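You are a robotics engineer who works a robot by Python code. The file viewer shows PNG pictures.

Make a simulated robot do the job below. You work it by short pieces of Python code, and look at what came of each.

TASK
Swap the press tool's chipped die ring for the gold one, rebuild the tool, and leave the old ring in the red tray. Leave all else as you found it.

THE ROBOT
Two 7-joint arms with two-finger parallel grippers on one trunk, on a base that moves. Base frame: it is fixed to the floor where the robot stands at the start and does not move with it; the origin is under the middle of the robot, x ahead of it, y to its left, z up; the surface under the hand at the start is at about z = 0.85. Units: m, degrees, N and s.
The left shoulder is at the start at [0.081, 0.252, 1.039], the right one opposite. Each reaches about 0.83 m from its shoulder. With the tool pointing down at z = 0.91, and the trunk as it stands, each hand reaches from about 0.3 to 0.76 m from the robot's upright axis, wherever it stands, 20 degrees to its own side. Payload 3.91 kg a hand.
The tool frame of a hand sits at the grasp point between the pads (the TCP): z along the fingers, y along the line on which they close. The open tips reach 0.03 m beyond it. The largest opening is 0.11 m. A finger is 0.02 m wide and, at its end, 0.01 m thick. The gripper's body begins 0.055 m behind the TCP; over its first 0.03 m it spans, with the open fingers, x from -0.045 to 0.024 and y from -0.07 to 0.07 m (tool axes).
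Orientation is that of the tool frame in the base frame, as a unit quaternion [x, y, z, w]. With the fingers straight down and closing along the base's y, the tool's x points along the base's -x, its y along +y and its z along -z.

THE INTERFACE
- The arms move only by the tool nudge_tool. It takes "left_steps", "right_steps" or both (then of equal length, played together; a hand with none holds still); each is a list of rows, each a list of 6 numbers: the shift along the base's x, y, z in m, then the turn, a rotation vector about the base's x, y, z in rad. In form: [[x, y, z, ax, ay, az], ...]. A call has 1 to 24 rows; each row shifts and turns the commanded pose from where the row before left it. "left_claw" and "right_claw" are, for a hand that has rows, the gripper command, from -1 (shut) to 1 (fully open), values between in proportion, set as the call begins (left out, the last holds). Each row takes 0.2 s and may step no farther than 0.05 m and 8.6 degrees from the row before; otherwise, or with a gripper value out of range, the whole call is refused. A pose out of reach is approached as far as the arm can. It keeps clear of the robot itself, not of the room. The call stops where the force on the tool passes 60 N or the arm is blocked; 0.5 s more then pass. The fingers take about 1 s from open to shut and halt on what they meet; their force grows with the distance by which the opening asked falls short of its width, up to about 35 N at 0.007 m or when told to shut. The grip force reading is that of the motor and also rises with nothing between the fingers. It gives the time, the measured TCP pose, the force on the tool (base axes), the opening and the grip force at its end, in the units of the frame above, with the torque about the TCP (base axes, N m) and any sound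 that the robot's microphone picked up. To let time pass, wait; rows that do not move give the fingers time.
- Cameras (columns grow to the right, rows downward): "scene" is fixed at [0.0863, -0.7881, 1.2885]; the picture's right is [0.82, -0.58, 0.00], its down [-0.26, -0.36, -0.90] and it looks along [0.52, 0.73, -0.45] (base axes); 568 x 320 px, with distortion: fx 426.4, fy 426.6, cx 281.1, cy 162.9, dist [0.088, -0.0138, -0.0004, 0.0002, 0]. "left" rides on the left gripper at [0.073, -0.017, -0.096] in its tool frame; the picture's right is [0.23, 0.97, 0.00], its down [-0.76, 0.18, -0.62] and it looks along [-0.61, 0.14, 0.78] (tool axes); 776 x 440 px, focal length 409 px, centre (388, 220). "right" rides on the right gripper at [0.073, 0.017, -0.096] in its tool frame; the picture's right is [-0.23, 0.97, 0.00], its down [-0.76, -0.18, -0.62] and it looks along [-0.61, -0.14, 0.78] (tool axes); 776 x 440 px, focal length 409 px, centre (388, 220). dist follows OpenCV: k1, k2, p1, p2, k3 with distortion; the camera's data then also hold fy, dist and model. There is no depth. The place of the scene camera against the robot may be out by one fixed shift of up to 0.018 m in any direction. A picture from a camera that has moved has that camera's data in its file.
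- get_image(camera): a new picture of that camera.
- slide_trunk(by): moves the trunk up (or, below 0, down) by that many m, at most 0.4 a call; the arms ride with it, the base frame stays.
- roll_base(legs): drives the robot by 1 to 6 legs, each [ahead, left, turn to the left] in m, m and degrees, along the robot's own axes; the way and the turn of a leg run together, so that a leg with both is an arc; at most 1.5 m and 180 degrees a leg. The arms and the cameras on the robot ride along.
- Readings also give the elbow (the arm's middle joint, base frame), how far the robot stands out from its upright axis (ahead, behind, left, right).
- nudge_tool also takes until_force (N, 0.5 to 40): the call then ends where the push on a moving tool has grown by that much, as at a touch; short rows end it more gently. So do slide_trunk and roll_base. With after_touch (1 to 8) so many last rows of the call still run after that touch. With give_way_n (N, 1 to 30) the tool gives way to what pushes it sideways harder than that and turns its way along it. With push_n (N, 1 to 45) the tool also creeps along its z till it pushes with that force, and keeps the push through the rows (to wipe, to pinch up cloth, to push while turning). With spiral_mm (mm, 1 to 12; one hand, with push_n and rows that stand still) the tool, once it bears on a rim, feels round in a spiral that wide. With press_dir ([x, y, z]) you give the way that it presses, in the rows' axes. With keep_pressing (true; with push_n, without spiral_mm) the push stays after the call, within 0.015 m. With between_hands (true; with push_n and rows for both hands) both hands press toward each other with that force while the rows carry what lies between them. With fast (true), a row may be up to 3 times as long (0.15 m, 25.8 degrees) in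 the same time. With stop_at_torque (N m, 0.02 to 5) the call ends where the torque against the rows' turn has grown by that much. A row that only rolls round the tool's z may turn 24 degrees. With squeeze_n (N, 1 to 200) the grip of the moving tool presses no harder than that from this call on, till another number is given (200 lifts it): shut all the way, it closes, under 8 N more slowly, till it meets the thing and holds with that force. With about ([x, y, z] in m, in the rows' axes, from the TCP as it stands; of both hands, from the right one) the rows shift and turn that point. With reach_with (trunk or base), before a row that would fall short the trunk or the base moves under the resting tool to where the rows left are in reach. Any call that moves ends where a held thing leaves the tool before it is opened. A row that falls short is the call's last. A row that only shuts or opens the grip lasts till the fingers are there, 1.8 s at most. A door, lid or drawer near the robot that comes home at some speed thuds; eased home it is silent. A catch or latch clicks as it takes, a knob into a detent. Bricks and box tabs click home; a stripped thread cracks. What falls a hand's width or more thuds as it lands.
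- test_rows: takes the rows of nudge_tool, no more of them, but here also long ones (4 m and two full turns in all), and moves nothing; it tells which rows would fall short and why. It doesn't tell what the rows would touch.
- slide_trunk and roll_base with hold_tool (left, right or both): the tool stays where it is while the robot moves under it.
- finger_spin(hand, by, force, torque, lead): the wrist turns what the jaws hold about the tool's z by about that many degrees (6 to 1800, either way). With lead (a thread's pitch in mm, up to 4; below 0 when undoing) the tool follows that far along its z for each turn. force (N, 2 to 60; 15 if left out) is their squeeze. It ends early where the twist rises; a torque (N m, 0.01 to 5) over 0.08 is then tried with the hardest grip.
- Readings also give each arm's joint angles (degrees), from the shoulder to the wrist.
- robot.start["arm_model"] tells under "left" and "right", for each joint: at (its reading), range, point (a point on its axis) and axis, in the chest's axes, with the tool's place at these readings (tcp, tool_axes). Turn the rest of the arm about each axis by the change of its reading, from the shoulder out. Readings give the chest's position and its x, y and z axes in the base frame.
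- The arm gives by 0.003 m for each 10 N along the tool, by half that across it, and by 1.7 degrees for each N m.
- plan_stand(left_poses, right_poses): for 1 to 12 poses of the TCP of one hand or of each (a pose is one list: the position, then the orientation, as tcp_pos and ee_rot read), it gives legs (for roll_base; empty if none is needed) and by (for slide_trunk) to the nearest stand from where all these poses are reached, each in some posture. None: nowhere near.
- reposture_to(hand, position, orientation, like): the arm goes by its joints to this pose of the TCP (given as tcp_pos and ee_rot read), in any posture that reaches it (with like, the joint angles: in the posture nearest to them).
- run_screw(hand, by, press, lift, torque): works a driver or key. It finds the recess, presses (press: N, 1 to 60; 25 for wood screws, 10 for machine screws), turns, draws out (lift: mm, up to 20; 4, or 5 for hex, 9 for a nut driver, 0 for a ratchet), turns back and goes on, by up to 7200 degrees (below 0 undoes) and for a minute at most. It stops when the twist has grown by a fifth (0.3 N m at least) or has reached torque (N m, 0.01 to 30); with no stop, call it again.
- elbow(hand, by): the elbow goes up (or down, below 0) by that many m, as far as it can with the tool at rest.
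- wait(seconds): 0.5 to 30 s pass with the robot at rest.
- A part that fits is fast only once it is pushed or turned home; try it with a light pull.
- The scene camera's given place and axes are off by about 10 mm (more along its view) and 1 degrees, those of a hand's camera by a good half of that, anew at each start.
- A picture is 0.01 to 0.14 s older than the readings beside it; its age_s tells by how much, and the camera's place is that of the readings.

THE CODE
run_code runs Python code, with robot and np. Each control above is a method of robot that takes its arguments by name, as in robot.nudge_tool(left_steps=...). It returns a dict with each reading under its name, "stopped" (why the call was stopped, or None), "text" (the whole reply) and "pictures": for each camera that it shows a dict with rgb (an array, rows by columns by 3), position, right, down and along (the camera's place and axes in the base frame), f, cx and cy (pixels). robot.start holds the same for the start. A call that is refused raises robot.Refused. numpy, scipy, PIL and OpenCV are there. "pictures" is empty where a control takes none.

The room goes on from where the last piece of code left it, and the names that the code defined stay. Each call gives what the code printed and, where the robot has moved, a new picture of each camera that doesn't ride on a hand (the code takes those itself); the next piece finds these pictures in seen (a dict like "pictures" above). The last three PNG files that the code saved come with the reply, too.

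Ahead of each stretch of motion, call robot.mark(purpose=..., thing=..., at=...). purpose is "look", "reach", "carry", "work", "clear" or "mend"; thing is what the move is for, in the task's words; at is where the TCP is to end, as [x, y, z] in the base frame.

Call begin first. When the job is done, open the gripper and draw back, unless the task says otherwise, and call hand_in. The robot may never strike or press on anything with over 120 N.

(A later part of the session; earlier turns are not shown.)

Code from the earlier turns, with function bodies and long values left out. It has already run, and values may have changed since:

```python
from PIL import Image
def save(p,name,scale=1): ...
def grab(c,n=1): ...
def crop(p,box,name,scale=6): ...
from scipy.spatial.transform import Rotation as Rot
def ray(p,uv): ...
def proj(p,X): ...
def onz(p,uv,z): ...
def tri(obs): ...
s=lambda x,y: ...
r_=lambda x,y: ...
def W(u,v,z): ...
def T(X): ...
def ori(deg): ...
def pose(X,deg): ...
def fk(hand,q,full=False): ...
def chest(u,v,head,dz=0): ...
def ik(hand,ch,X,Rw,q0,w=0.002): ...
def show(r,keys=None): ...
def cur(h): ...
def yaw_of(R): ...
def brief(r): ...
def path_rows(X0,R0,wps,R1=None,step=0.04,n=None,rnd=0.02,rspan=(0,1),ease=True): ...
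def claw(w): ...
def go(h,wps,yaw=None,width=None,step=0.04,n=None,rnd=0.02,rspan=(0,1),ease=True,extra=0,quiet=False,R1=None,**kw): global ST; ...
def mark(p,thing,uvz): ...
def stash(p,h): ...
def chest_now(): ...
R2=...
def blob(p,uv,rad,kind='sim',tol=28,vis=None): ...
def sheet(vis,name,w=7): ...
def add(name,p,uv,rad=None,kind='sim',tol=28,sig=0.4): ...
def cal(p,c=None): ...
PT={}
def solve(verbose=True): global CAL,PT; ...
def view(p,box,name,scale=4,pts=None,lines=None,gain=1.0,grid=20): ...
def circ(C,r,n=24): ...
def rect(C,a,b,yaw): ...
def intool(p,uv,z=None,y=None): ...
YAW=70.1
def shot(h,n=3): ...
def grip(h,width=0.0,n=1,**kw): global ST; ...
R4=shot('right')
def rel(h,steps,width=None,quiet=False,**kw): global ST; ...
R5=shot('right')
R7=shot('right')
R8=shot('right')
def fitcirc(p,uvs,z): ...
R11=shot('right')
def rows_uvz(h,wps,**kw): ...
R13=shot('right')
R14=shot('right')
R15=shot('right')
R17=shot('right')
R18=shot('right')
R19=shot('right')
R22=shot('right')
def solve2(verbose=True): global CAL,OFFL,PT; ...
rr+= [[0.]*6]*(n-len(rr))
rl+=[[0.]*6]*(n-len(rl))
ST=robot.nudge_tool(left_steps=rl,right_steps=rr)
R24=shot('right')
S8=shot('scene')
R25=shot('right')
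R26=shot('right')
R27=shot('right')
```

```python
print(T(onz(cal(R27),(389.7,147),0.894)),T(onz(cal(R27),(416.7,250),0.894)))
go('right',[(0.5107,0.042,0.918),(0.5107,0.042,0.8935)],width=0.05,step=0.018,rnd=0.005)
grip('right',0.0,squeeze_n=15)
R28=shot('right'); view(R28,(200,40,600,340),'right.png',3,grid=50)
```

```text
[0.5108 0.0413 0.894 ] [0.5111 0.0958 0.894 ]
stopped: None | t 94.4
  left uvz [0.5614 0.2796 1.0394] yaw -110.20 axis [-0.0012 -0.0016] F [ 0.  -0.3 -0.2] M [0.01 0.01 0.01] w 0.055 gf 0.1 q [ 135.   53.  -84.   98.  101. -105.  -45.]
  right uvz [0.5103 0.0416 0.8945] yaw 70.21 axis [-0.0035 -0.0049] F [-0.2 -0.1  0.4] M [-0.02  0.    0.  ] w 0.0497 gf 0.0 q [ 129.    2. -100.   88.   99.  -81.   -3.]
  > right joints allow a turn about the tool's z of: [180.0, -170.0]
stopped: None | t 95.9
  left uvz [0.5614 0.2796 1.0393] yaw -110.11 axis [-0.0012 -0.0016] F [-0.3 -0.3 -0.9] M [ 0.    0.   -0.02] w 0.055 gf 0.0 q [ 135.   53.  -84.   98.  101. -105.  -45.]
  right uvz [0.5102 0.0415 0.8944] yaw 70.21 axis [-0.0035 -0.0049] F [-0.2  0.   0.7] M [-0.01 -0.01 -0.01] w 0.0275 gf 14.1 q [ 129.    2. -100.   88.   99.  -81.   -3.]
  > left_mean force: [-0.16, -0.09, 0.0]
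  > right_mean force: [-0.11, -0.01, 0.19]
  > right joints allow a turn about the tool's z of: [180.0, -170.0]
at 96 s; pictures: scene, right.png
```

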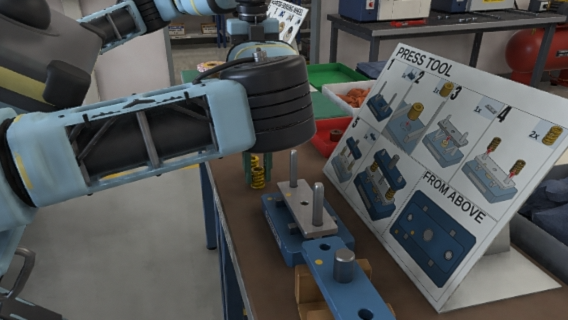

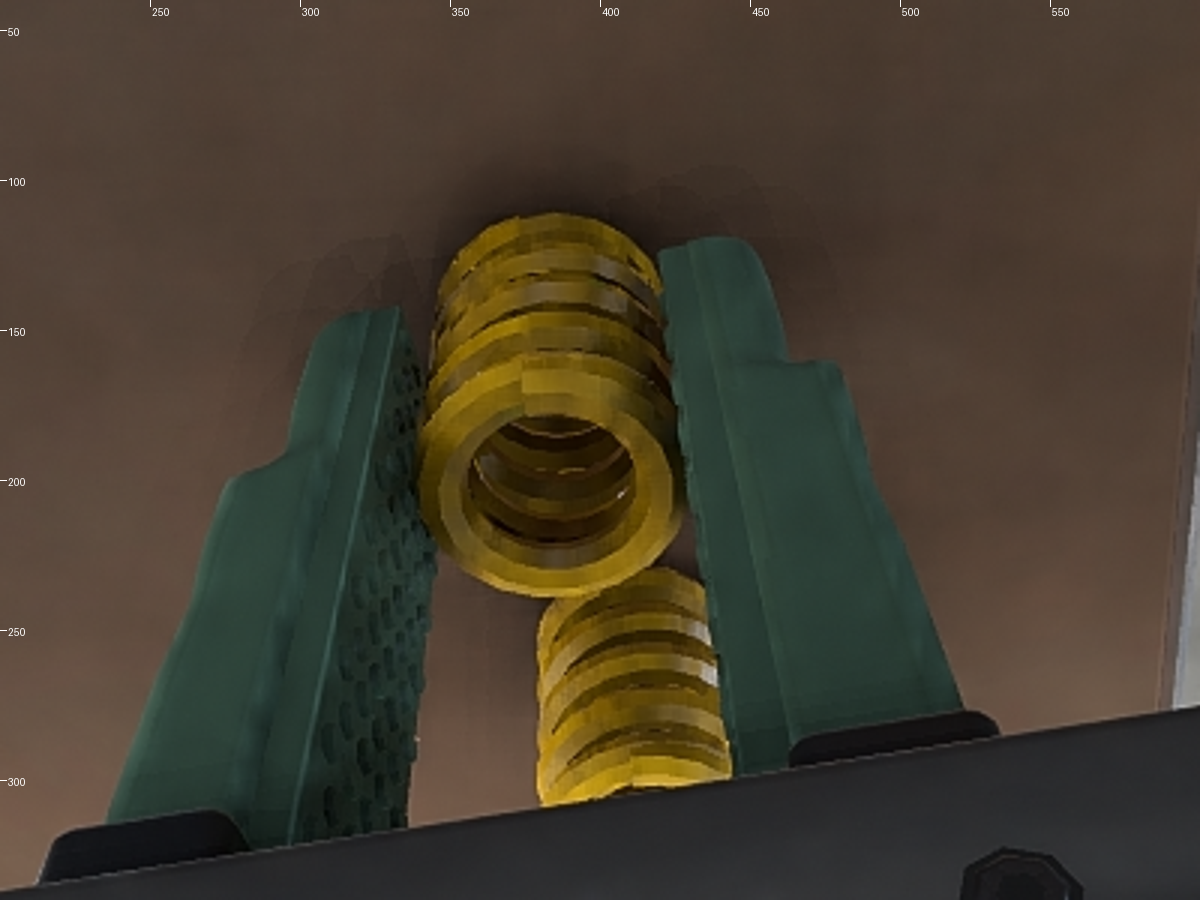

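```python
mark('carry','spring',(0.5516,-0.0648,0.947))
go('right',[(0.5102,0.0415,1.045),(0.5516,-0.0648,1.045),(0.5516,-0.0648,1.026)],yaw=YAW,step=0.035,rnd=[0.045,0.018])
R29=shot('right'); 
vis=[]
def dots_offset(p):
    out=[]
    for n in ('dotStr','dotBase'):
        uv=proj(cal(p),PT[n])[0]
        if not (8<uv[1]<290): continue
        m,ax=blob(p,uv,16,'yellow'); out.append(T(onz(cal(p),m,PT[n][2])-PT[n])); print(n,uv.round(1),m.round(1),ax.round(1),out[-1])
    return out
dots_offset(R29); dots_offset(R15); dots_offset(R17)
B=T(PT['pilB'])
view(R29,(200,0,600,300),'right.png',3,grid=50,lines=[circ(W(B[0],B[1],0.907),0.007)],pts=[PT['dotStr'],PT['dotBase']])
print('spring in hand',intool(R28,(383.5,199),z=0.0),intool(R18,(381,190),z=0.0),intool(R13,(384,200.5),z=0.0))
```

```text
stopped: None | t 98.2
  left uvz [0.5615 0.2798 1.0395] yaw -110.11 axis [-0.0012 -0.0016] F [-0.5 -0.2  0.3] M [ 0.02 -0.02  0.02] w 0.055 gf 0.1 q [ 135.   53.  -84.   98.  101. -106.  -45.]
  right uvz [ 0.5498 -0.063   1.0258] yaw 70.30 axis [-0.0016  0.0012] F [ 0.4 -0.3 -0.6] M [0.04 0.03 0.01] w 0.0275 gf 14.0 q [139.  18. -91.  91. 108. -94. -15.]
  > right joints allow a turn about the tool's z of: [200.0, -160.0]
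dotBase [455.6  54.4] [455.5  52. ] [14.6 16.3] [-0.0001 -0.0013  0.    ]
dotStr [404.3  18.1] [404.7  17.9] [20.2 22.1] [-0.0002 -0.      0.    ]
dotBase [461.2  68.3] [461.6  68.1] [15.7 17.6] [-0.0002 -0.      0.    ]
dotStr [418.2  46.8] [414.9  45.5] [24.5 26.4] [ 0.001  -0.0007  0.    ]
dotBase [487.  103.8] [484.5 102.7] [19.  22.2] [ 0.001  -0.0007  0.    ]
spring in hand [0.0026 0.0016 0.    ] [0.005 0.    0.   ] [0.0036 0.0015 0.    ]
at 98 s; pictures: scene, right.png
```

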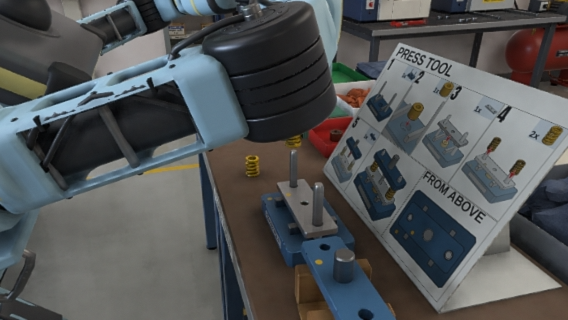

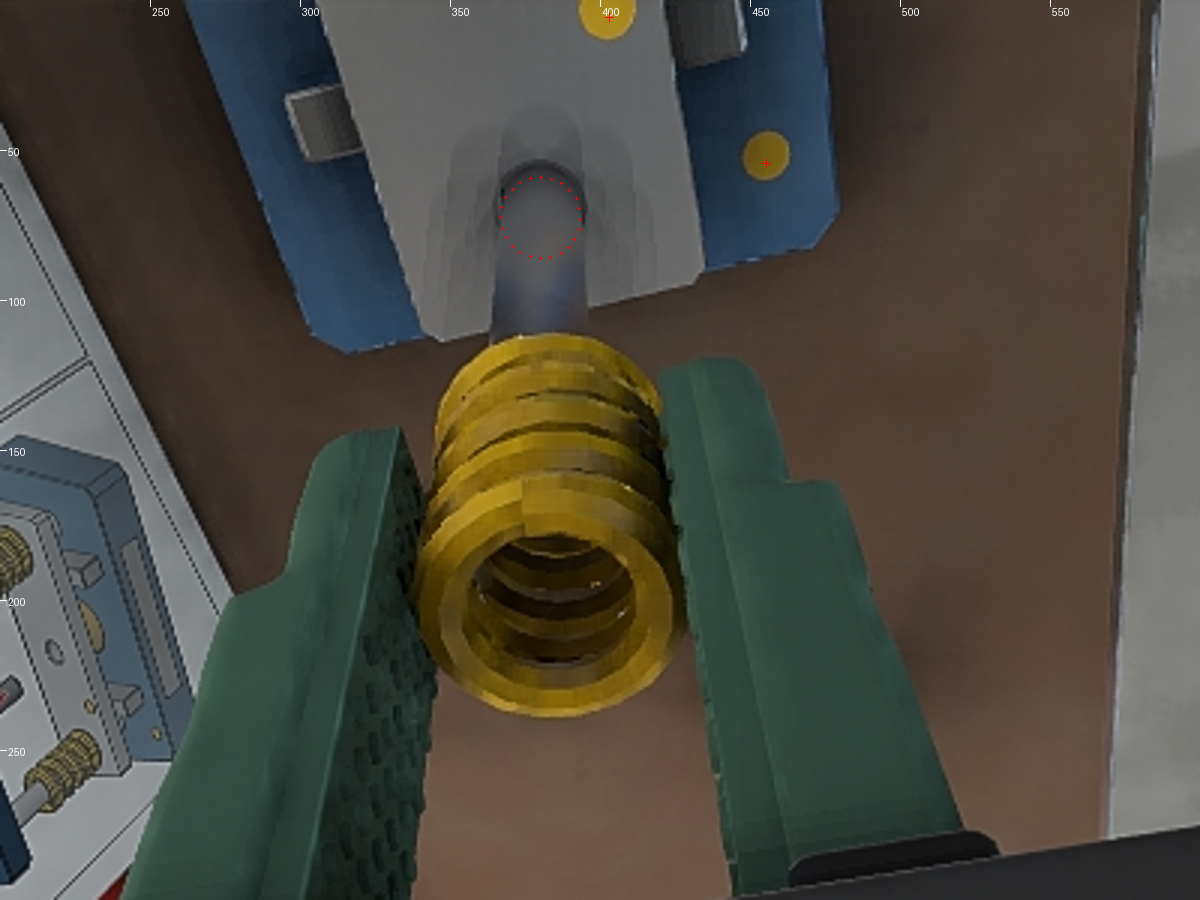

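```python
def mount(ps):
    Rs=[];ts=[]
    for p in ps:
        X,R=p['tcp']; Rc=np.stack([p['right'],p['down'],p['along']],1)
        Rs.append((R.inv()*Rot.from_matrix(Rc)).as_quat()); ts.append(R.inv().apply(p['position']-X))
    print((np.array(ts)*1000).round(1))
    return np.median(ts,0),Rot.from_quat(Rs).mean()
MT={'right':mount([R2,R4,R7,R8,R11,R13,R14,R17,R18,R19,R22,R26,R28,R29])}
def tcp_of(p):
    t,Rm=MT[p['cam']]; R=Rot.from_matrix(np.stack([p['right'],p['down'],p['along']],1))*Rm.inv()
    return np.array(p['position'])-R.apply(t),R
def intool(p,uv,z):
    o,d=ray(cal(p),uv); X,R=tcp_of(p); o=R.inv().apply(o-X); d=R.inv().apply(d)
    return o+d*(z-o[2])/d[2]
print('spring in hand',intool(R28,(383.5,199),z=0.0),intool(R18,(381,190),z=0.0),intool(R13,(384,200.5),z=0.0))
print('pilB tip in tool R17',intool(R17,(381,266),z=-0.029),'pilA tip R11',intool(R11,(381,278.5),z=-0.029))
X,R=tcp_of(R29); print('tcp',T(X),T(cur('right')[0]))
print('spring bottom',T(X+R.apply(intool(R29,(383.5,199),z=0.0)+[0,0,0.039])),'pillar',T(PT['pilB'])+[0,-0.0013,0])
X,R=tcp_of(R17); print('ref: spring top',T(X+R.apply(intool(R17,(381,190),z=0.0))),'pillar',T(PT['pilB'])+[0.001,-0.0007,0])
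```

```text
[[ 73.3  17.3 -97.4]
 [ 74.   17.9 -96. ]
 [ 72.7  17.8 -96.4]
 [ 72.5  18.2 -96.1]
 [ 74.3  17.3 -97.2]
 [ 73.1  18.2 -95.3]
 [ 73.1  18.2 -95.3]
 [ 72.9  18.2 -97.5]
 [ 71.5  17.1 -97. ]
 [ 71.6  17.  -97. ]
 [ 72.   18.3 -94.6]
 [ 73.7  18.2 -97.3]
 [ 72.1  18.6 -95.8]
 [ 73.8  18.2 -96.4]]
spring in hand [0.0034 0.0012 0.    ] [ 0.0066  0.0012 -0.    ] [0.0028 0.0012 0.    ]
pilB tip in tool R17 [ 0.0049  0.0009 -0.029 ] pilA tip R11 [ 0.0008 -0.0001 -0.029 ]
tcp [ 0.5499 -0.064   1.0257] [ 0.5498 -0.063   1.0258]
spring bottom [ 0.5486 -0.0673  0.9867] pillar [ 0.5507 -0.0657  0.9752]
ref: spring top [ 0.5508 -0.0683  0.9473] pillar [ 0.5517 -0.0651  0.9752]
at 98 s; pictures: none, as the robot has not moved
```

```python
rel('right',[(0.0015,-0.0018,-0.004)]+[(0,0,-0.004)]*5+[(0,0,-0.008)]*6+[(0,0,-0.003)]*4,until_force=6)
R30=shot('right'); view(R30,(200,40,600,340),'right.png',3,grid=50)
```

```text
stopped: stopped in row 16 (right hand): the force on the tool changed by as much as was asked; the commanded pose now lies on the row's line, as far along as the tool got | t 102.7
  left uvz [0.5613 0.2796 1.0393] yaw -110.11 axis [-0.004  -0.0021] F [ 0.7 -0.6 -0.3] M [-0.01  0.01  0.  ] w 0.055 gf 0.1 q [ 134.   53.  -84.   98.  101. -105.  -45.]
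  right uvz [ 0.5519 -0.0651  0.9466] yaw 70.30 axis [-0.0016  0.0012] F [-0.   0.6 -0.3] M [0.01 0.   0.06] w 0.0275 gf 13.7 q [132.  19. -95.  95. 100. -87. -13.]
  > right joints allow a turn about the tool's z of: [190.0, -160.0]
  > stopped in row 16 (right hand): the force on the tool changed by as much as was asked; the commanded pose now lies on the row's line, as far along as the tool got
at 103 s; pictures: scene, right.png
```

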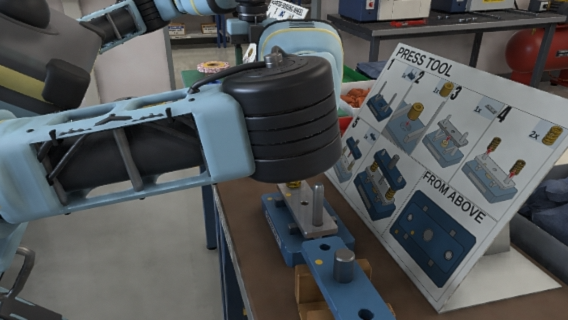

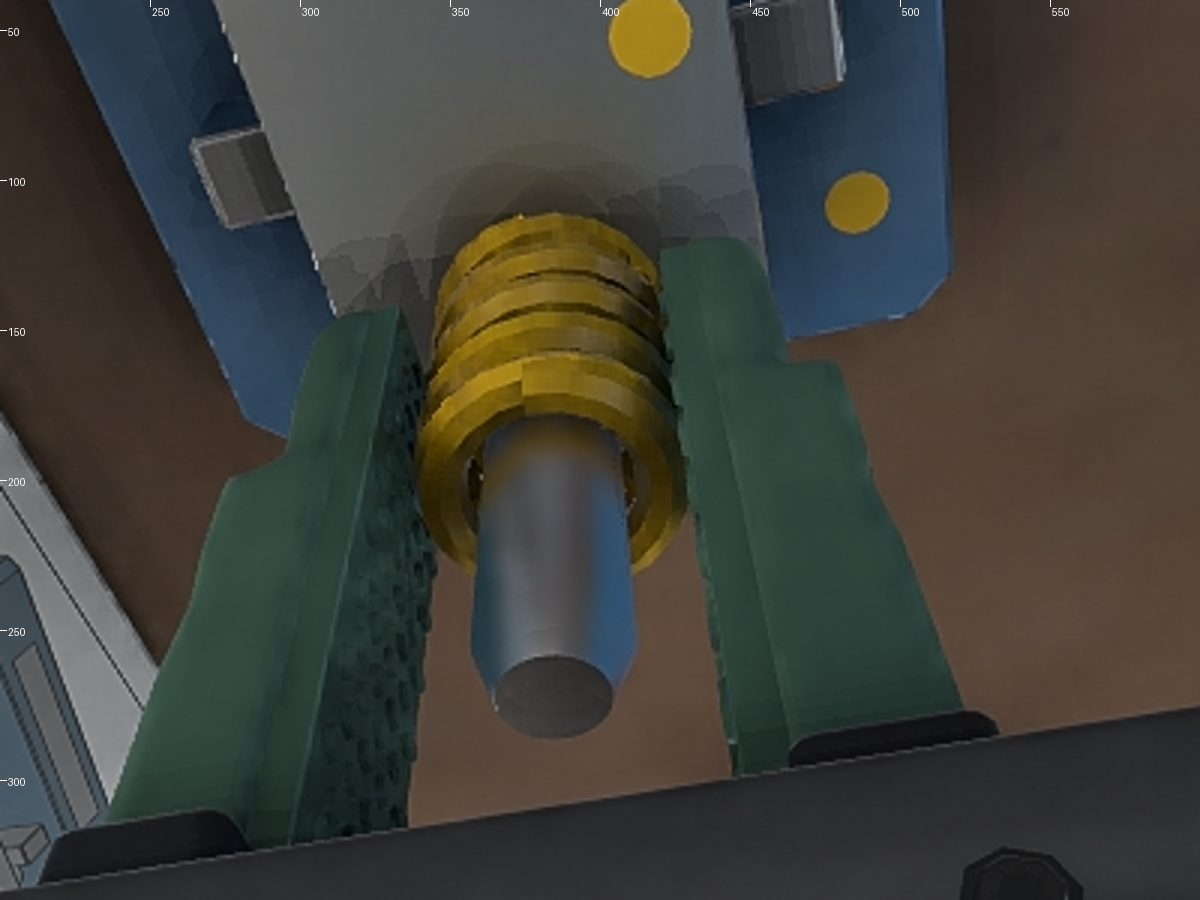

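```python
mark('clear','spring',(0.5519,-0.0651,1.01))
grip('right',0.05)
mark('reach','second spring',(0.5111,0.0963,0.894))
go('right',[(0.5519,-0.0651,1.02),(0.5111,0.0963,1.0),(0.5111,0.0963,0.93)],yaw=YAW,step=0.036,rnd=[0.025,0.045])
R31=shot('right'); view(R31,(200,0,600,300),'right.png',3,grid=50,lines=[circ(W(0.5111,0.0963,0.894),0.014)])
```

```text
stopped: None | t 103.3
  left uvz [0.5614 0.2796 1.0394] yaw -110.11 axis [-0.0012 -0.0016] F [-0.1 -0.8  0. ] M [ 0.01 -0.01  0.  ] w 0.055 gf 0.0 q [ 134.   53.  -84.   98.  101. -105.  -45.]
  right uvz [ 0.5518 -0.0651  0.9466] yaw 70.30 axis [-0.0016  0.0012] F [ 0.6 -0.1 -0.1] M [0.01 0.   0.04] w 0.0495 gf 0.0 q [132.  19. -95.  95. 100. -87. -13.]
  > left_mean force: [0.03, -0.03, 0.26]
  > right_mean force: [0.32, -0.19, -0.07]
  > right joints allow a turn about the tool's z of: [190.0, -160.0]
stopped: None | t 105.7
  left uvz [0.5614 0.2795 1.0395] yaw -110.27 axis [-0.0012 -0.0016] F [-0.5 -0.3  0.1] M [ 0.02  0.01 -0.03] w 0.055 gf 0.0 q [ 135.   53.  -84.   98.  101. -106.  -45.]
  right uvz [0.5113 0.0987 0.9309] yaw 69.80 axis [-0.0032  0.0024] F [-0.2 -0.8  0.8] M [-0.02 -0.02 -0.02] w 0.0495 gf 0.1 q [131.  -7. -96.  77. 101. -85.  -5.]
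  > right joints allow a turn about the tool's z of: [180.0, -160.0]
at 106 s; pictures: scene, right.png
```

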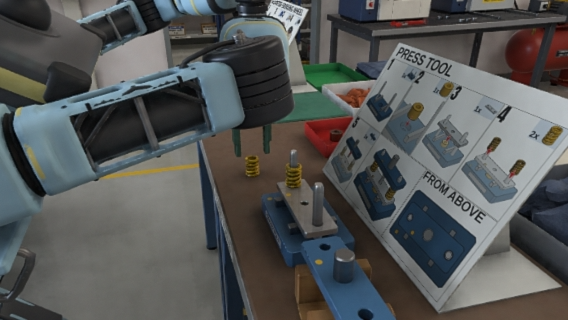

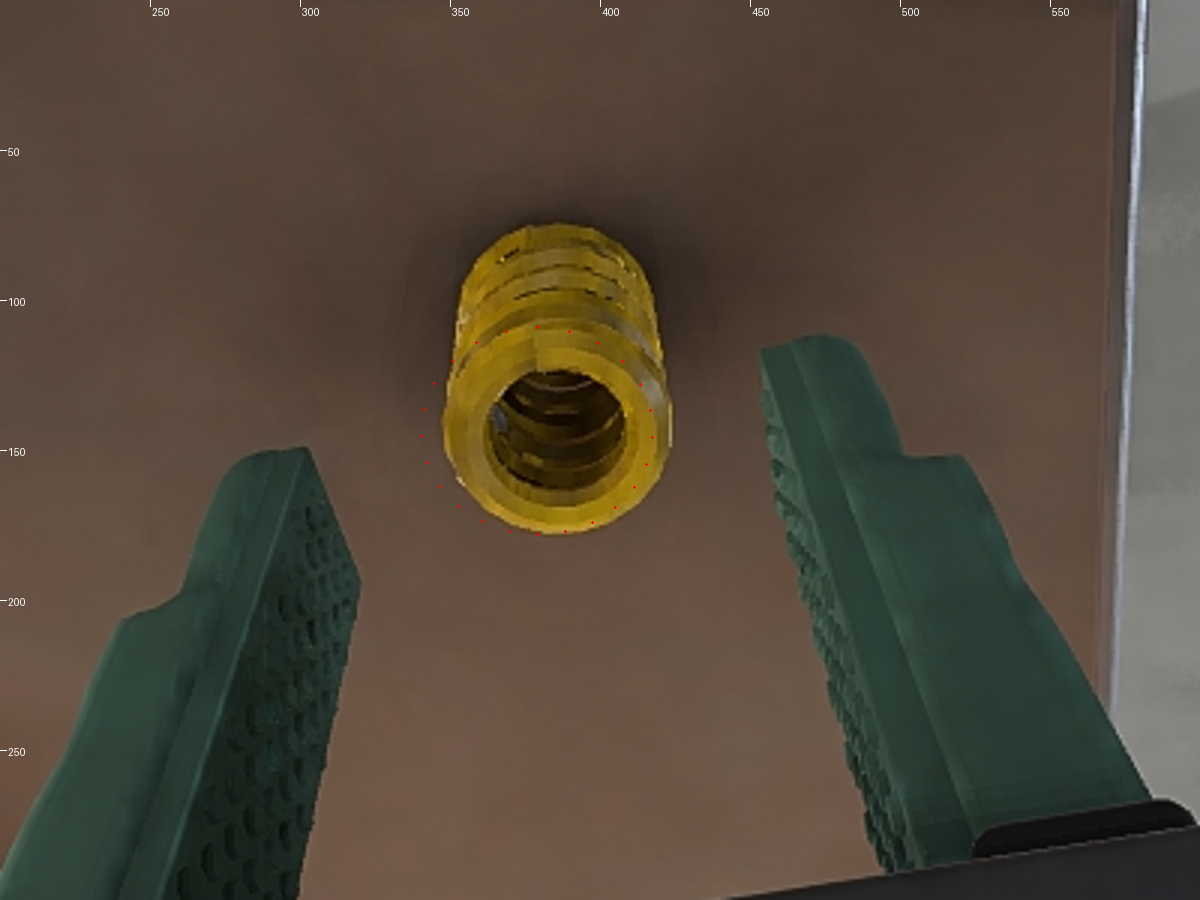

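```python
a=intool(R31,(385.7,143.7),z=0.037); d=T(cur('right')[1].apply(a-np.array([0.003,0.0012,0.037]))); print(a,d)
rel('right',[(d[0],d[1],-0.012),(0,0,-0.016),(0,0,-0.009)])
grip('right',0.0,squeeze_n=15)
R32=shot('right'); view(R32,(200,40,600,340),'right.png',3,grid=50)
```

```text
[0.0017 0.0017 0.037 ] [-0.0005  0.0014  0.    ]
stopped: None | t 106.7
  left uvz [0.5614 0.2796 1.0391] yaw -110.27 axis [-0.0024 -0.0032] F [0.2 0.5 0. ] M [-0.01  0.02 -0.01] w 0.055 gf 0.1 q [ 135.   53.  -84.   98.  101. -105.  -45.]
  right uvz [0.5094 0.0988 0.8925] yaw 69.89 axis [-0.0016  0.0012] F [ 0.5  0.4 -0.1] M [-0.01  0.02  0.  ] w 0.0495 gf 0.1 q [128.  -8. -99.  77.  99. -82.  -4.]
  > right joints allow a turn about the tool's z of: [180.0, -160.0]
stopped: None | t 108.2
  left uvz [0.5614 0.2796 1.0393] yaw -110.11 axis [-0.0012 -0.0016] F [ 0.2 -0.6 -0.1] M [-0.02 -0.02  0.01] w 0.055 gf 0.2 q [ 135.   53.  -84.   98.  101. -105.  -45.]
  right uvz [0.5094 0.0988 0.8925] yaw 69.89 axis [-0.0016  0.0012] F [-0.2  0.8  0.3] M [-0.   -0.02  0.01] w 0.0276 gf 13.9 q [128.  -8. -99.  77.  99. -82.  -4.]
  > left_mean force: [-0.03, 0.13, 0.05]
  > right_mean force: [-0.14, 0.17, 0.08]
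  > right joints allow a turn about the tool's z of: [180.0, -160.0]
at 108 s; pictures: scene, right.png
```

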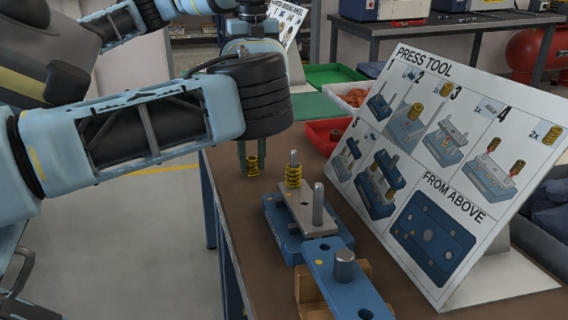

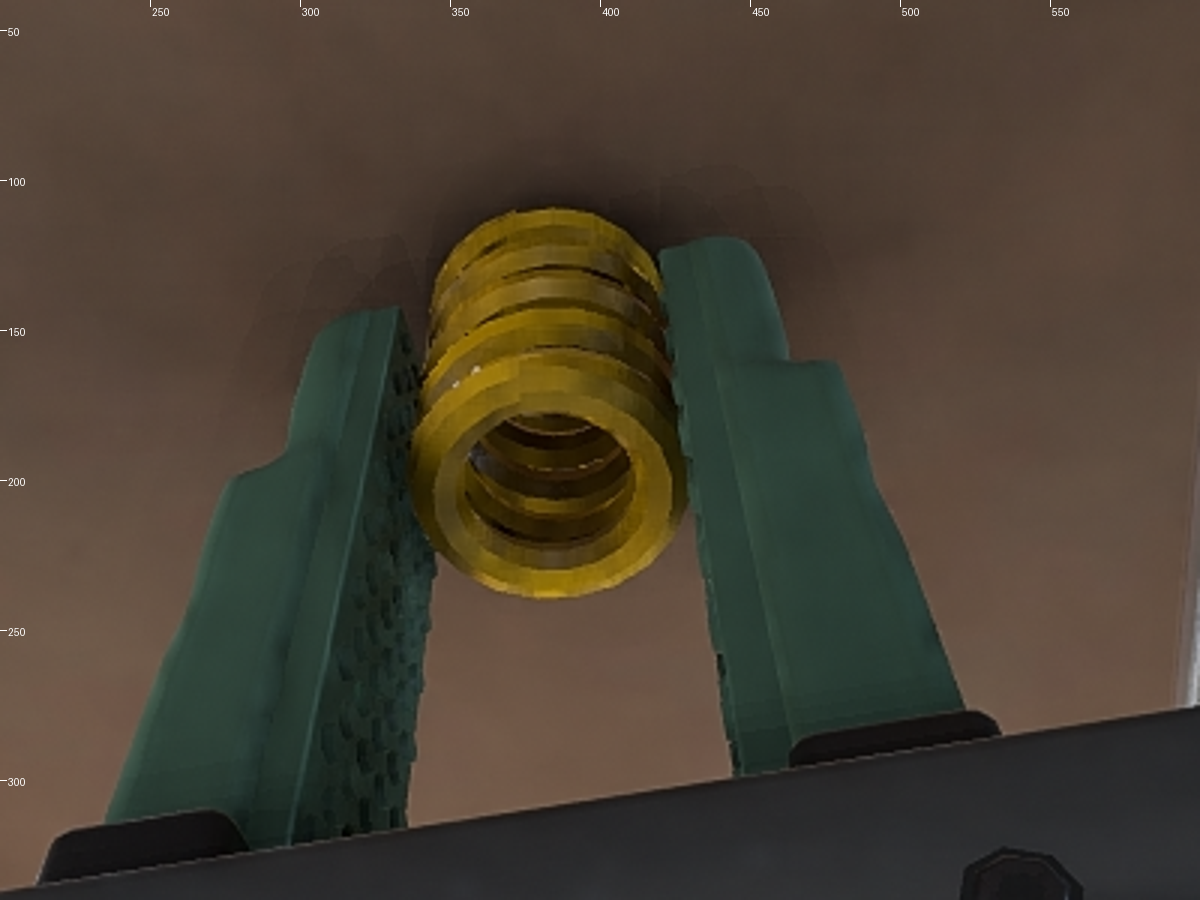

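```python
mark('carry','second spring',(0.5506,-0.1875,0.945))
go('right',[(0.5094,0.0988,1.03),(0.535,-0.06,1.048),(0.5506,-0.1875,1.045),(0.5506,-0.1875,1.024)],yaw=YAW,step=0.036,rnd=[0.05,0.03,0.018])
R33=shot('right'); o33=dots_offset(R33); o10=dots_offset(R11); o30=dots_offset(R30)
A=T(PT['pilA'])
view(R33,(200,0,600,300),'right.png',3,grid=50,lines=[circ(W(A[0],A[1],0.907),0.008)],pts=[PT['dotStr'],PT['dotBase']])
X,R=tcp_of(R33); print('tcp',T(X),T(cur('right')[0]))
print('spring bottom',T(X+R.apply(intool(R33,(383.2,199),z=-0.0015)+[0,0,0.039])),'pillar',A)
X,R=tcp_of(R30); print('ref: spring top',T(X+R.apply(intool(R30,(383.5,199),z=0.0005))),'pillar',T(PT['pilB']))
```

```text
stopped: None | t 112.0
  left uvz [0.5614 0.2795 1.0393] yaw -110.27 axis [-0.0024 -0.0032] F [ 0.5  0.8 -0.1] M [-0.    0.03 -0.01] w 0.055 gf 0.0 q [ 135.   53.  -84.   98.  101. -105.  -45.]
  right uvz [ 0.5513 -0.1882  1.0239] yaw 69.80 axis [ 0.006  -0.0019] F [ 0.1  0.4 -0.8] M [ 0.04 -0.03 -0.01] w 0.0276 gf 14.0 q [137.  37. -89. 102. 104. -98. -22.]
  > right joints allow a turn about the tool's z of: [200.0, -150.0]
dotStr [449.1 209.9] [451.4 211.1] [ 7.4 48. ] [-0.0013  0.0014  0.    ]
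dotBase [483.9 221.2] [495.2 214.5] [10.8 39.2] [-0.0088 -0.0043  0.    ]
dotStr [418.9  55.3] [416.6  51.5] [24.6 26.1] [ 0.0005 -0.0013  0.    ]
dotBase [487.1 110.2] [485.8 107.6] [18.6 21.9] [ 0.0005 -0.0013  0.    ]
tcp [ 0.552  -0.1894  1.0244] [ 0.5513 -0.1882  1.0239]
spring bottom [ 0.5508 -0.1938  0.9869] pillar [ 0.5499 -0.189   0.9747]
ref: spring top [ 0.5507 -0.0671  0.9461] pillar [ 0.5507 -0.0644  0.9752]
at 112 s; pictures: scene, right.png
```

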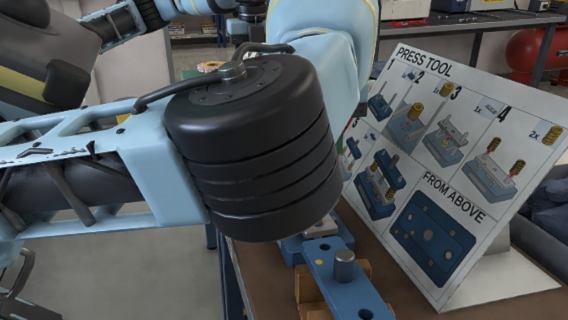

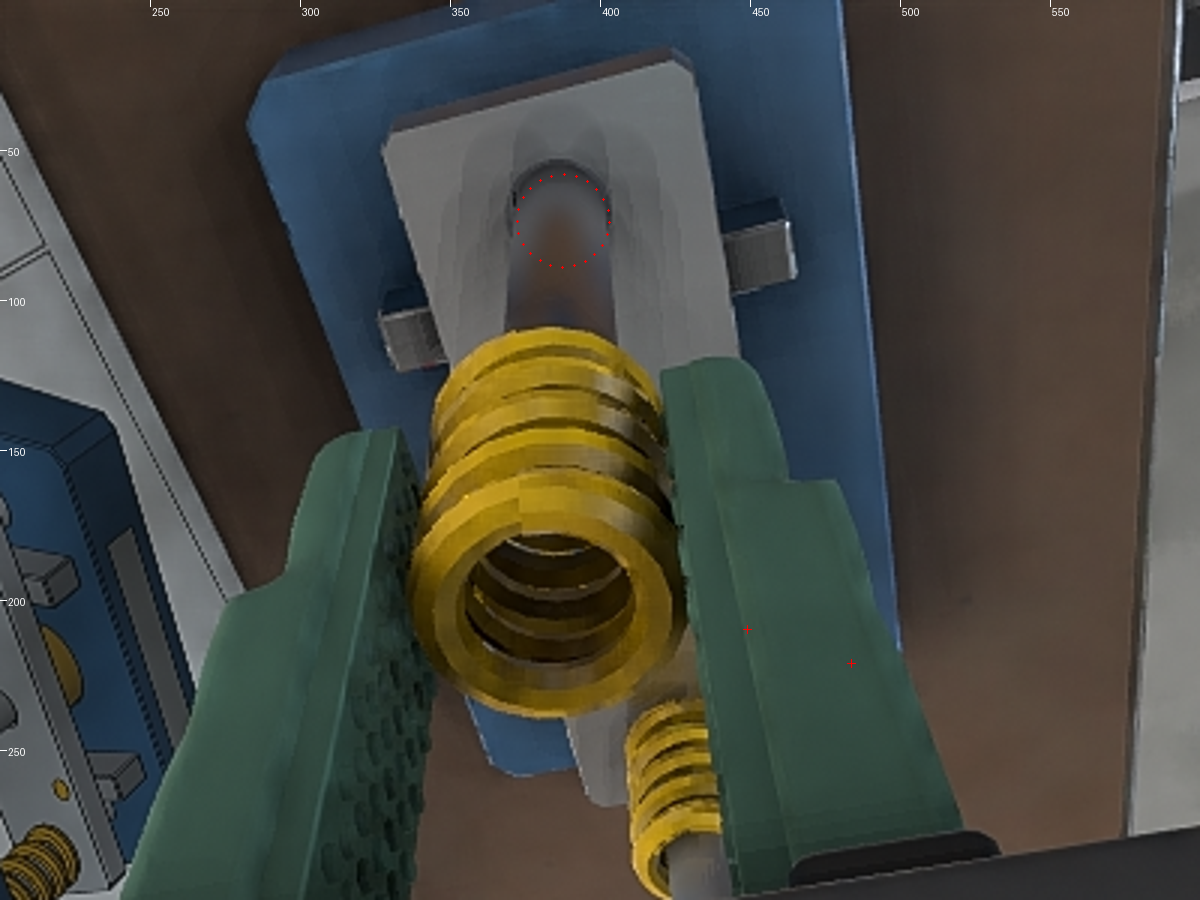

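```python
rel('right',[(-0.0007,0.0005,-0.004,0,0.004,0)]+[(0,0,-0.004)]*5+[(0,0,-0.008)]*6+[(0,0,-0.003)]*4,until_force=6)
R34=shot('right'); view(R34,(200,40,600,340),'right.png',3,grid=50)
```

```text
stopped: stopped in row 16 (right hand): the force on the tool changed by as much as was asked; the commanded pose now lies on the row's line, as far along as the tool got | t 116.7
  left uvz [0.5613 0.2796 1.0393] yaw -110.11 axis [-0.004  -0.0021] F [-0.7 -0.  -0.2] M [-0.03 -0.03  0.02] w 0.055 gf 0.0 q [ 134.   53.  -84.   98.  101. -105.  -45.]
  right uvz [ 0.5506 -0.1887  0.9463] yaw 69.80 axis [-0.0004  0.0028] F [-0.9  0.   0.4] M [ 0.03 -0.01 -0.02] w 0.0276 gf 13.6 q [130.  38. -94. 105.  98. -90. -21.]
  > right joints allow a turn about the tool's z of: [190.0, -150.0]
  > stopped in row 16 (right hand): the force on the tool changed by as much as was asked; the commanded pose now lies on the row's line, as far along as the tool got
at 117 s; pictures: scene, right.png
```

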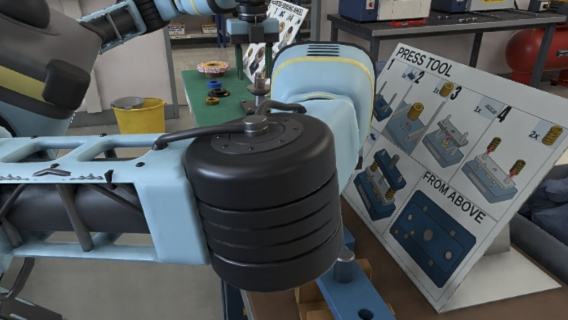

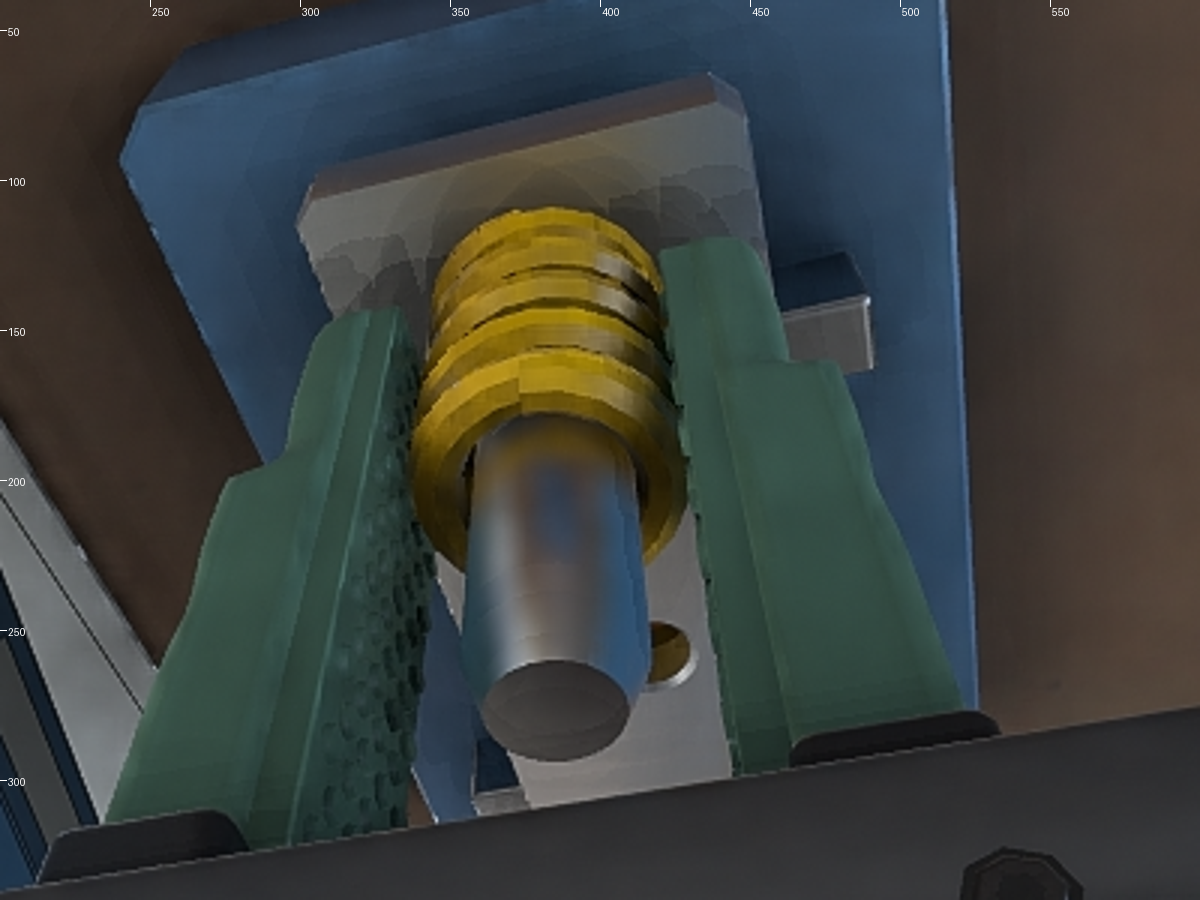

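```python
mark('clear','second spring',(0.5506,-0.1887,1.01))
grip('right',0.078)
mark('reach','top plate',(0.5328,-0.3284,0.9217))
go('right',[(0.5506,-0.1887,1.02),(0.5328,-0.3284,1.015),(0.5328,-0.3284,0.945)],yaw=70.2,step=0.034,rnd=[0.025,0.035])
R35=shot('right'); view(R35,(0,0,776,440),'right.png',2,grid=50)
m8=blob(R8,(463,274),20,'yellow'); m4=blob(R4,(461,271),20,'yellow'); m7=blob(R7,(461,271),20,'yellow'); print(m8,m4,m7)
ref=intool(R4,m4[0],z=0.002); print('dot in hand at first grip',ref)
```

```text
stopped: None | t 117.4
  left uvz [0.5614 0.2796 1.0394] yaw -110.11 axis [-0.0012 -0.0016] F [0.5 0.1 0.4] M [ 0.   -0.01 -0.01] w 0.055 gf 0.1 q [ 135.   53.  -84.   98.  101. -105.  -45.]
  right uvz [ 0.5512 -0.1888  0.9463] yaw 69.80 axis [-0.0004  0.0028] F [ 0.6 -0.9 -0.1] M [-0.02  0.02 -0.03] w 0.0774 gf 0.1 q [130.  38. -94. 105.  98. -90. -21.]
  > left_mean force: [0.05, 0.0, -0.06]
  > right_mean force: [-0.08, -0.27, 0.17]
  > right joints allow a turn about the tool's z of: [190.0, -150.0]
stopped: None | t 119.7
  left uvz [0.5614 0.2796 1.0394] yaw -110.11 axis [-0.0012 -0.0016] F [-0.7  0.1  0.8] M [-0.01 -0.    0.01] w 0.055 gf 0.1 q [ 134.   53.  -84.   98.  101. -105.  -45.]
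  right uvz [ 0.5333 -0.3269  0.9443] yaw 70.30 axis [-0.0007 -0.0044] F [-0.3 -0.2 -0.3] M [-0.04 -0.04 -0.01] w 0.0774 gf 0.0 q [129.  60. -92. 111.  96. -93. -37.]
  > right joints allow a turn about the tool's z of: [210.0, -130.0]
(array([463.2923, 273.865 ]), array([17.936 , 25.9674])) (array([461.1301, 271.2363]), array([17.8375, 25.9004])) (array([461.006 , 271.2703]), array([17.8841, 25.7529]))
dot in hand at first grip [-0.0338  0.0199  0.002 ]
at 120 s; pictures: scene, right.png
```

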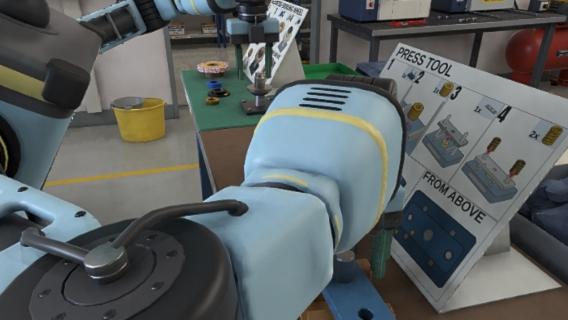

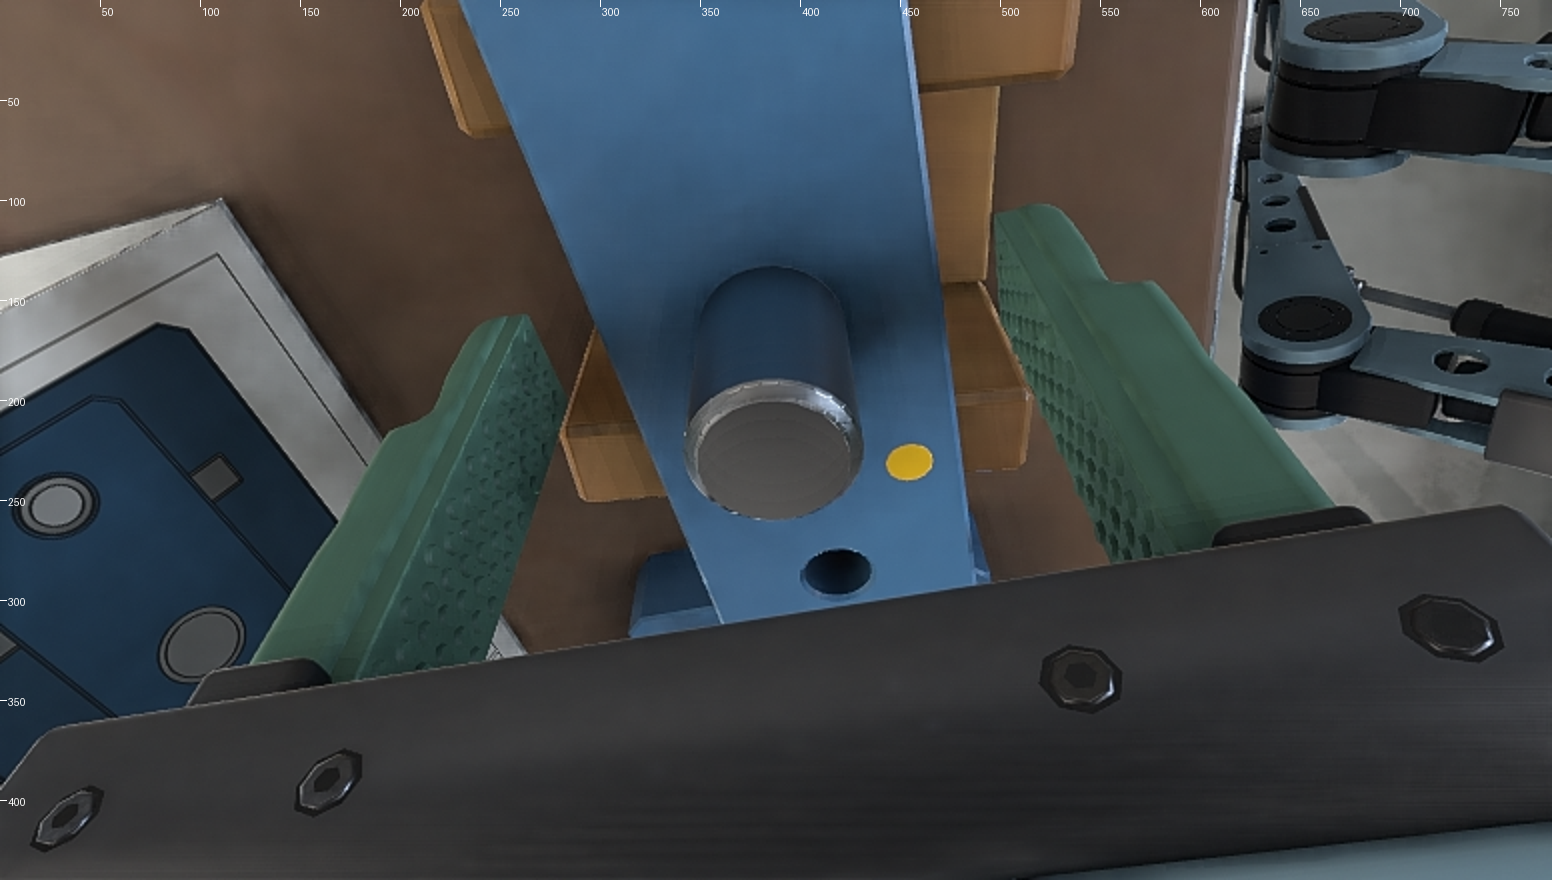

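```python
m=blob(R35,(454.5,231),18,'yellow'); dz=0.9443-0.9217
a=intool(R35,m[0],z=0.002+dz); d=T(cur('right')[1].apply(a-ref-np.array([0,0,dz]))); print(m,a,d)
rel('right',[(d[0],d[1],-0.012),(0,0,-(dz-0.012))])
grip('right',0.0,squeeze_n=200)
G_top2=cur('right')
R36=shot('right'); view(R36,(0,0,776,440),'right.png',2,grid=50)
m=blob(R36,(461,271),20,'yellow'); print(m,m4)
```

```text
(array([454.8283, 231.1377]), array([17.4586, 23.0908])) [-0.0349  0.0208  0.0246] [-0.0008  0.0011 -0.    ]
stopped: None | t 120.5
  left uvz [0.5614 0.2795 1.0394] yaw -110.20 axis [-0.0024 -0.0032] F [0.4 0.9 0.1] M [-0.02  0.    0.01] w 0.055 gf 0.1 q [ 134.   53.  -84.   98.  101. -105.  -45.]
  right uvz [ 0.5322 -0.3268  0.9234] yaw 70.30 axis [-0.0007 -0.0044] F [-0.1 -0.4 -0.5] M [ 0.07 -0.02  0.  ] w 0.0774 gf 0.1 q [128.  60. -95. 112.  94. -90. -37.]
  > right joints allow a turn about the tool's z of: [210.0, -130.0]
stopped: None | t 121.6
  left uvz [0.5614 0.2796 1.0393] yaw -110.11 axis [-0.0028 -0.0004] F [1.  0.  0.1] M [ 0.03 -0.01 -0.02] w 0.055 gf 0.1 q [ 134.   53.  -84.   98.  101. -105.  -45.]
  right uvz [ 0.5323 -0.3269  0.9235] yaw 70.30 axis [-0.0007 -0.0044] F [-0.2  0.7  0.3] M [ 0.   -0.07 -0.03] w 0.0576 gf 34.9 q [128.  60. -95. 112.  94. -90. -37.]
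  > left_mean force: [0.17, -0.05, 0.06]
  > right_mean force: [0.11, -0.04, -0.08]
  > right joints allow a turn about the tool's z of: [210.0, -130.0]
(array([460.5003, 270.1578]), array([18.1707, 26.0294])) (array([461.1301, 271.2363]), array([17.8375, 25.9004]))
at 122 s; pictures: scene, right.png
```

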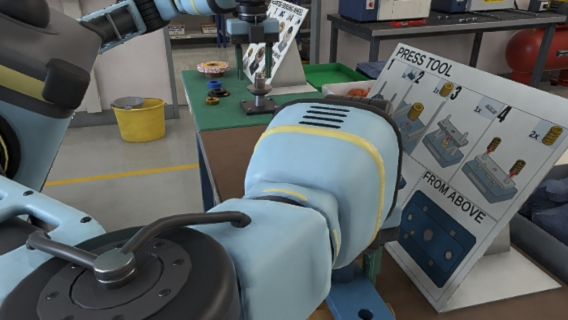

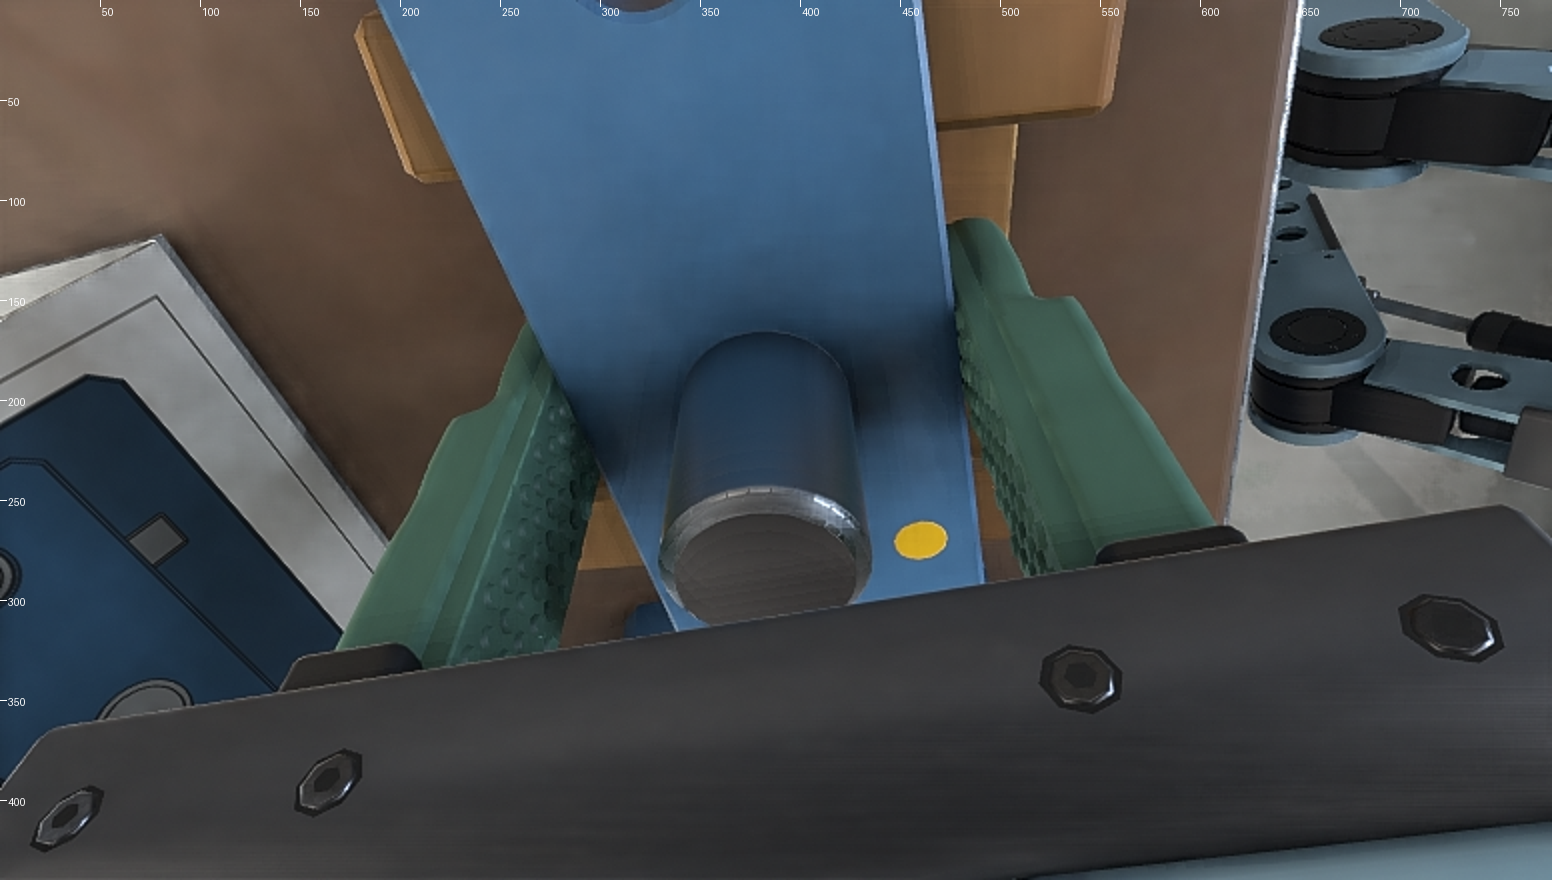

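```python
mark('carry','top plate',(0.5512,-0.1257,0.964))
go('right',[(0.5323,-0.3269,1.06),(0.5512,-0.1257,1.06),(0.5512,-0.1257,1.006)],yaw=70.25,step=0.034,rnd=[0.035,0.02])
R37=shot('right'); view(R37,(0,0,776,440),'right.png',2,grid=50)
S9=shot('scene'); view(S9,(220,120,420,320),'scene.png',4)
def pair(p,q,box,name,scale=4,gain=1.4):
    view(p,box,'a_.png',scale,gain=gain,grid=10); view(q,box,'b_.png',scale,gain=gain,grid=10)
    Image.fromarray(np.hstack([np.array(Image.open('a_.png')),np.array(Image.open('b_.png'))])).save(name)
    import os; os.remove('a_.png'); os.remove('b_.png')
pair(R5,R37,(270,0,470,310),'pair.png',3.5)
```

```text
stopped: None | t 125.1
  left uvz [0.5628 0.2803 1.0388] yaw -110.11 axis [-0.0056 -0.0009] F [ 1.  -0.3 -0.3] M [ 0.02 -0.   -0.01] w 0.055 gf 0.0 q [ 134.   53.  -84.   98.  101. -105.  -45.]
  right uvz [ 0.5494 -0.1257  1.0033] yaw 70.21 axis [0.0023 0.0032] F [  0.5  -0.2 -12.8] M [-0.02 -0.03 -0.01] w 0.0576 gf 34.7 q [134.  28. -90.  99. 103. -94. -17.]
  > right joints allow a turn about the tool's z of: [210.0, -150.0]
at 125 s; pictures: scene, right.png, scene.png, pair.png
```

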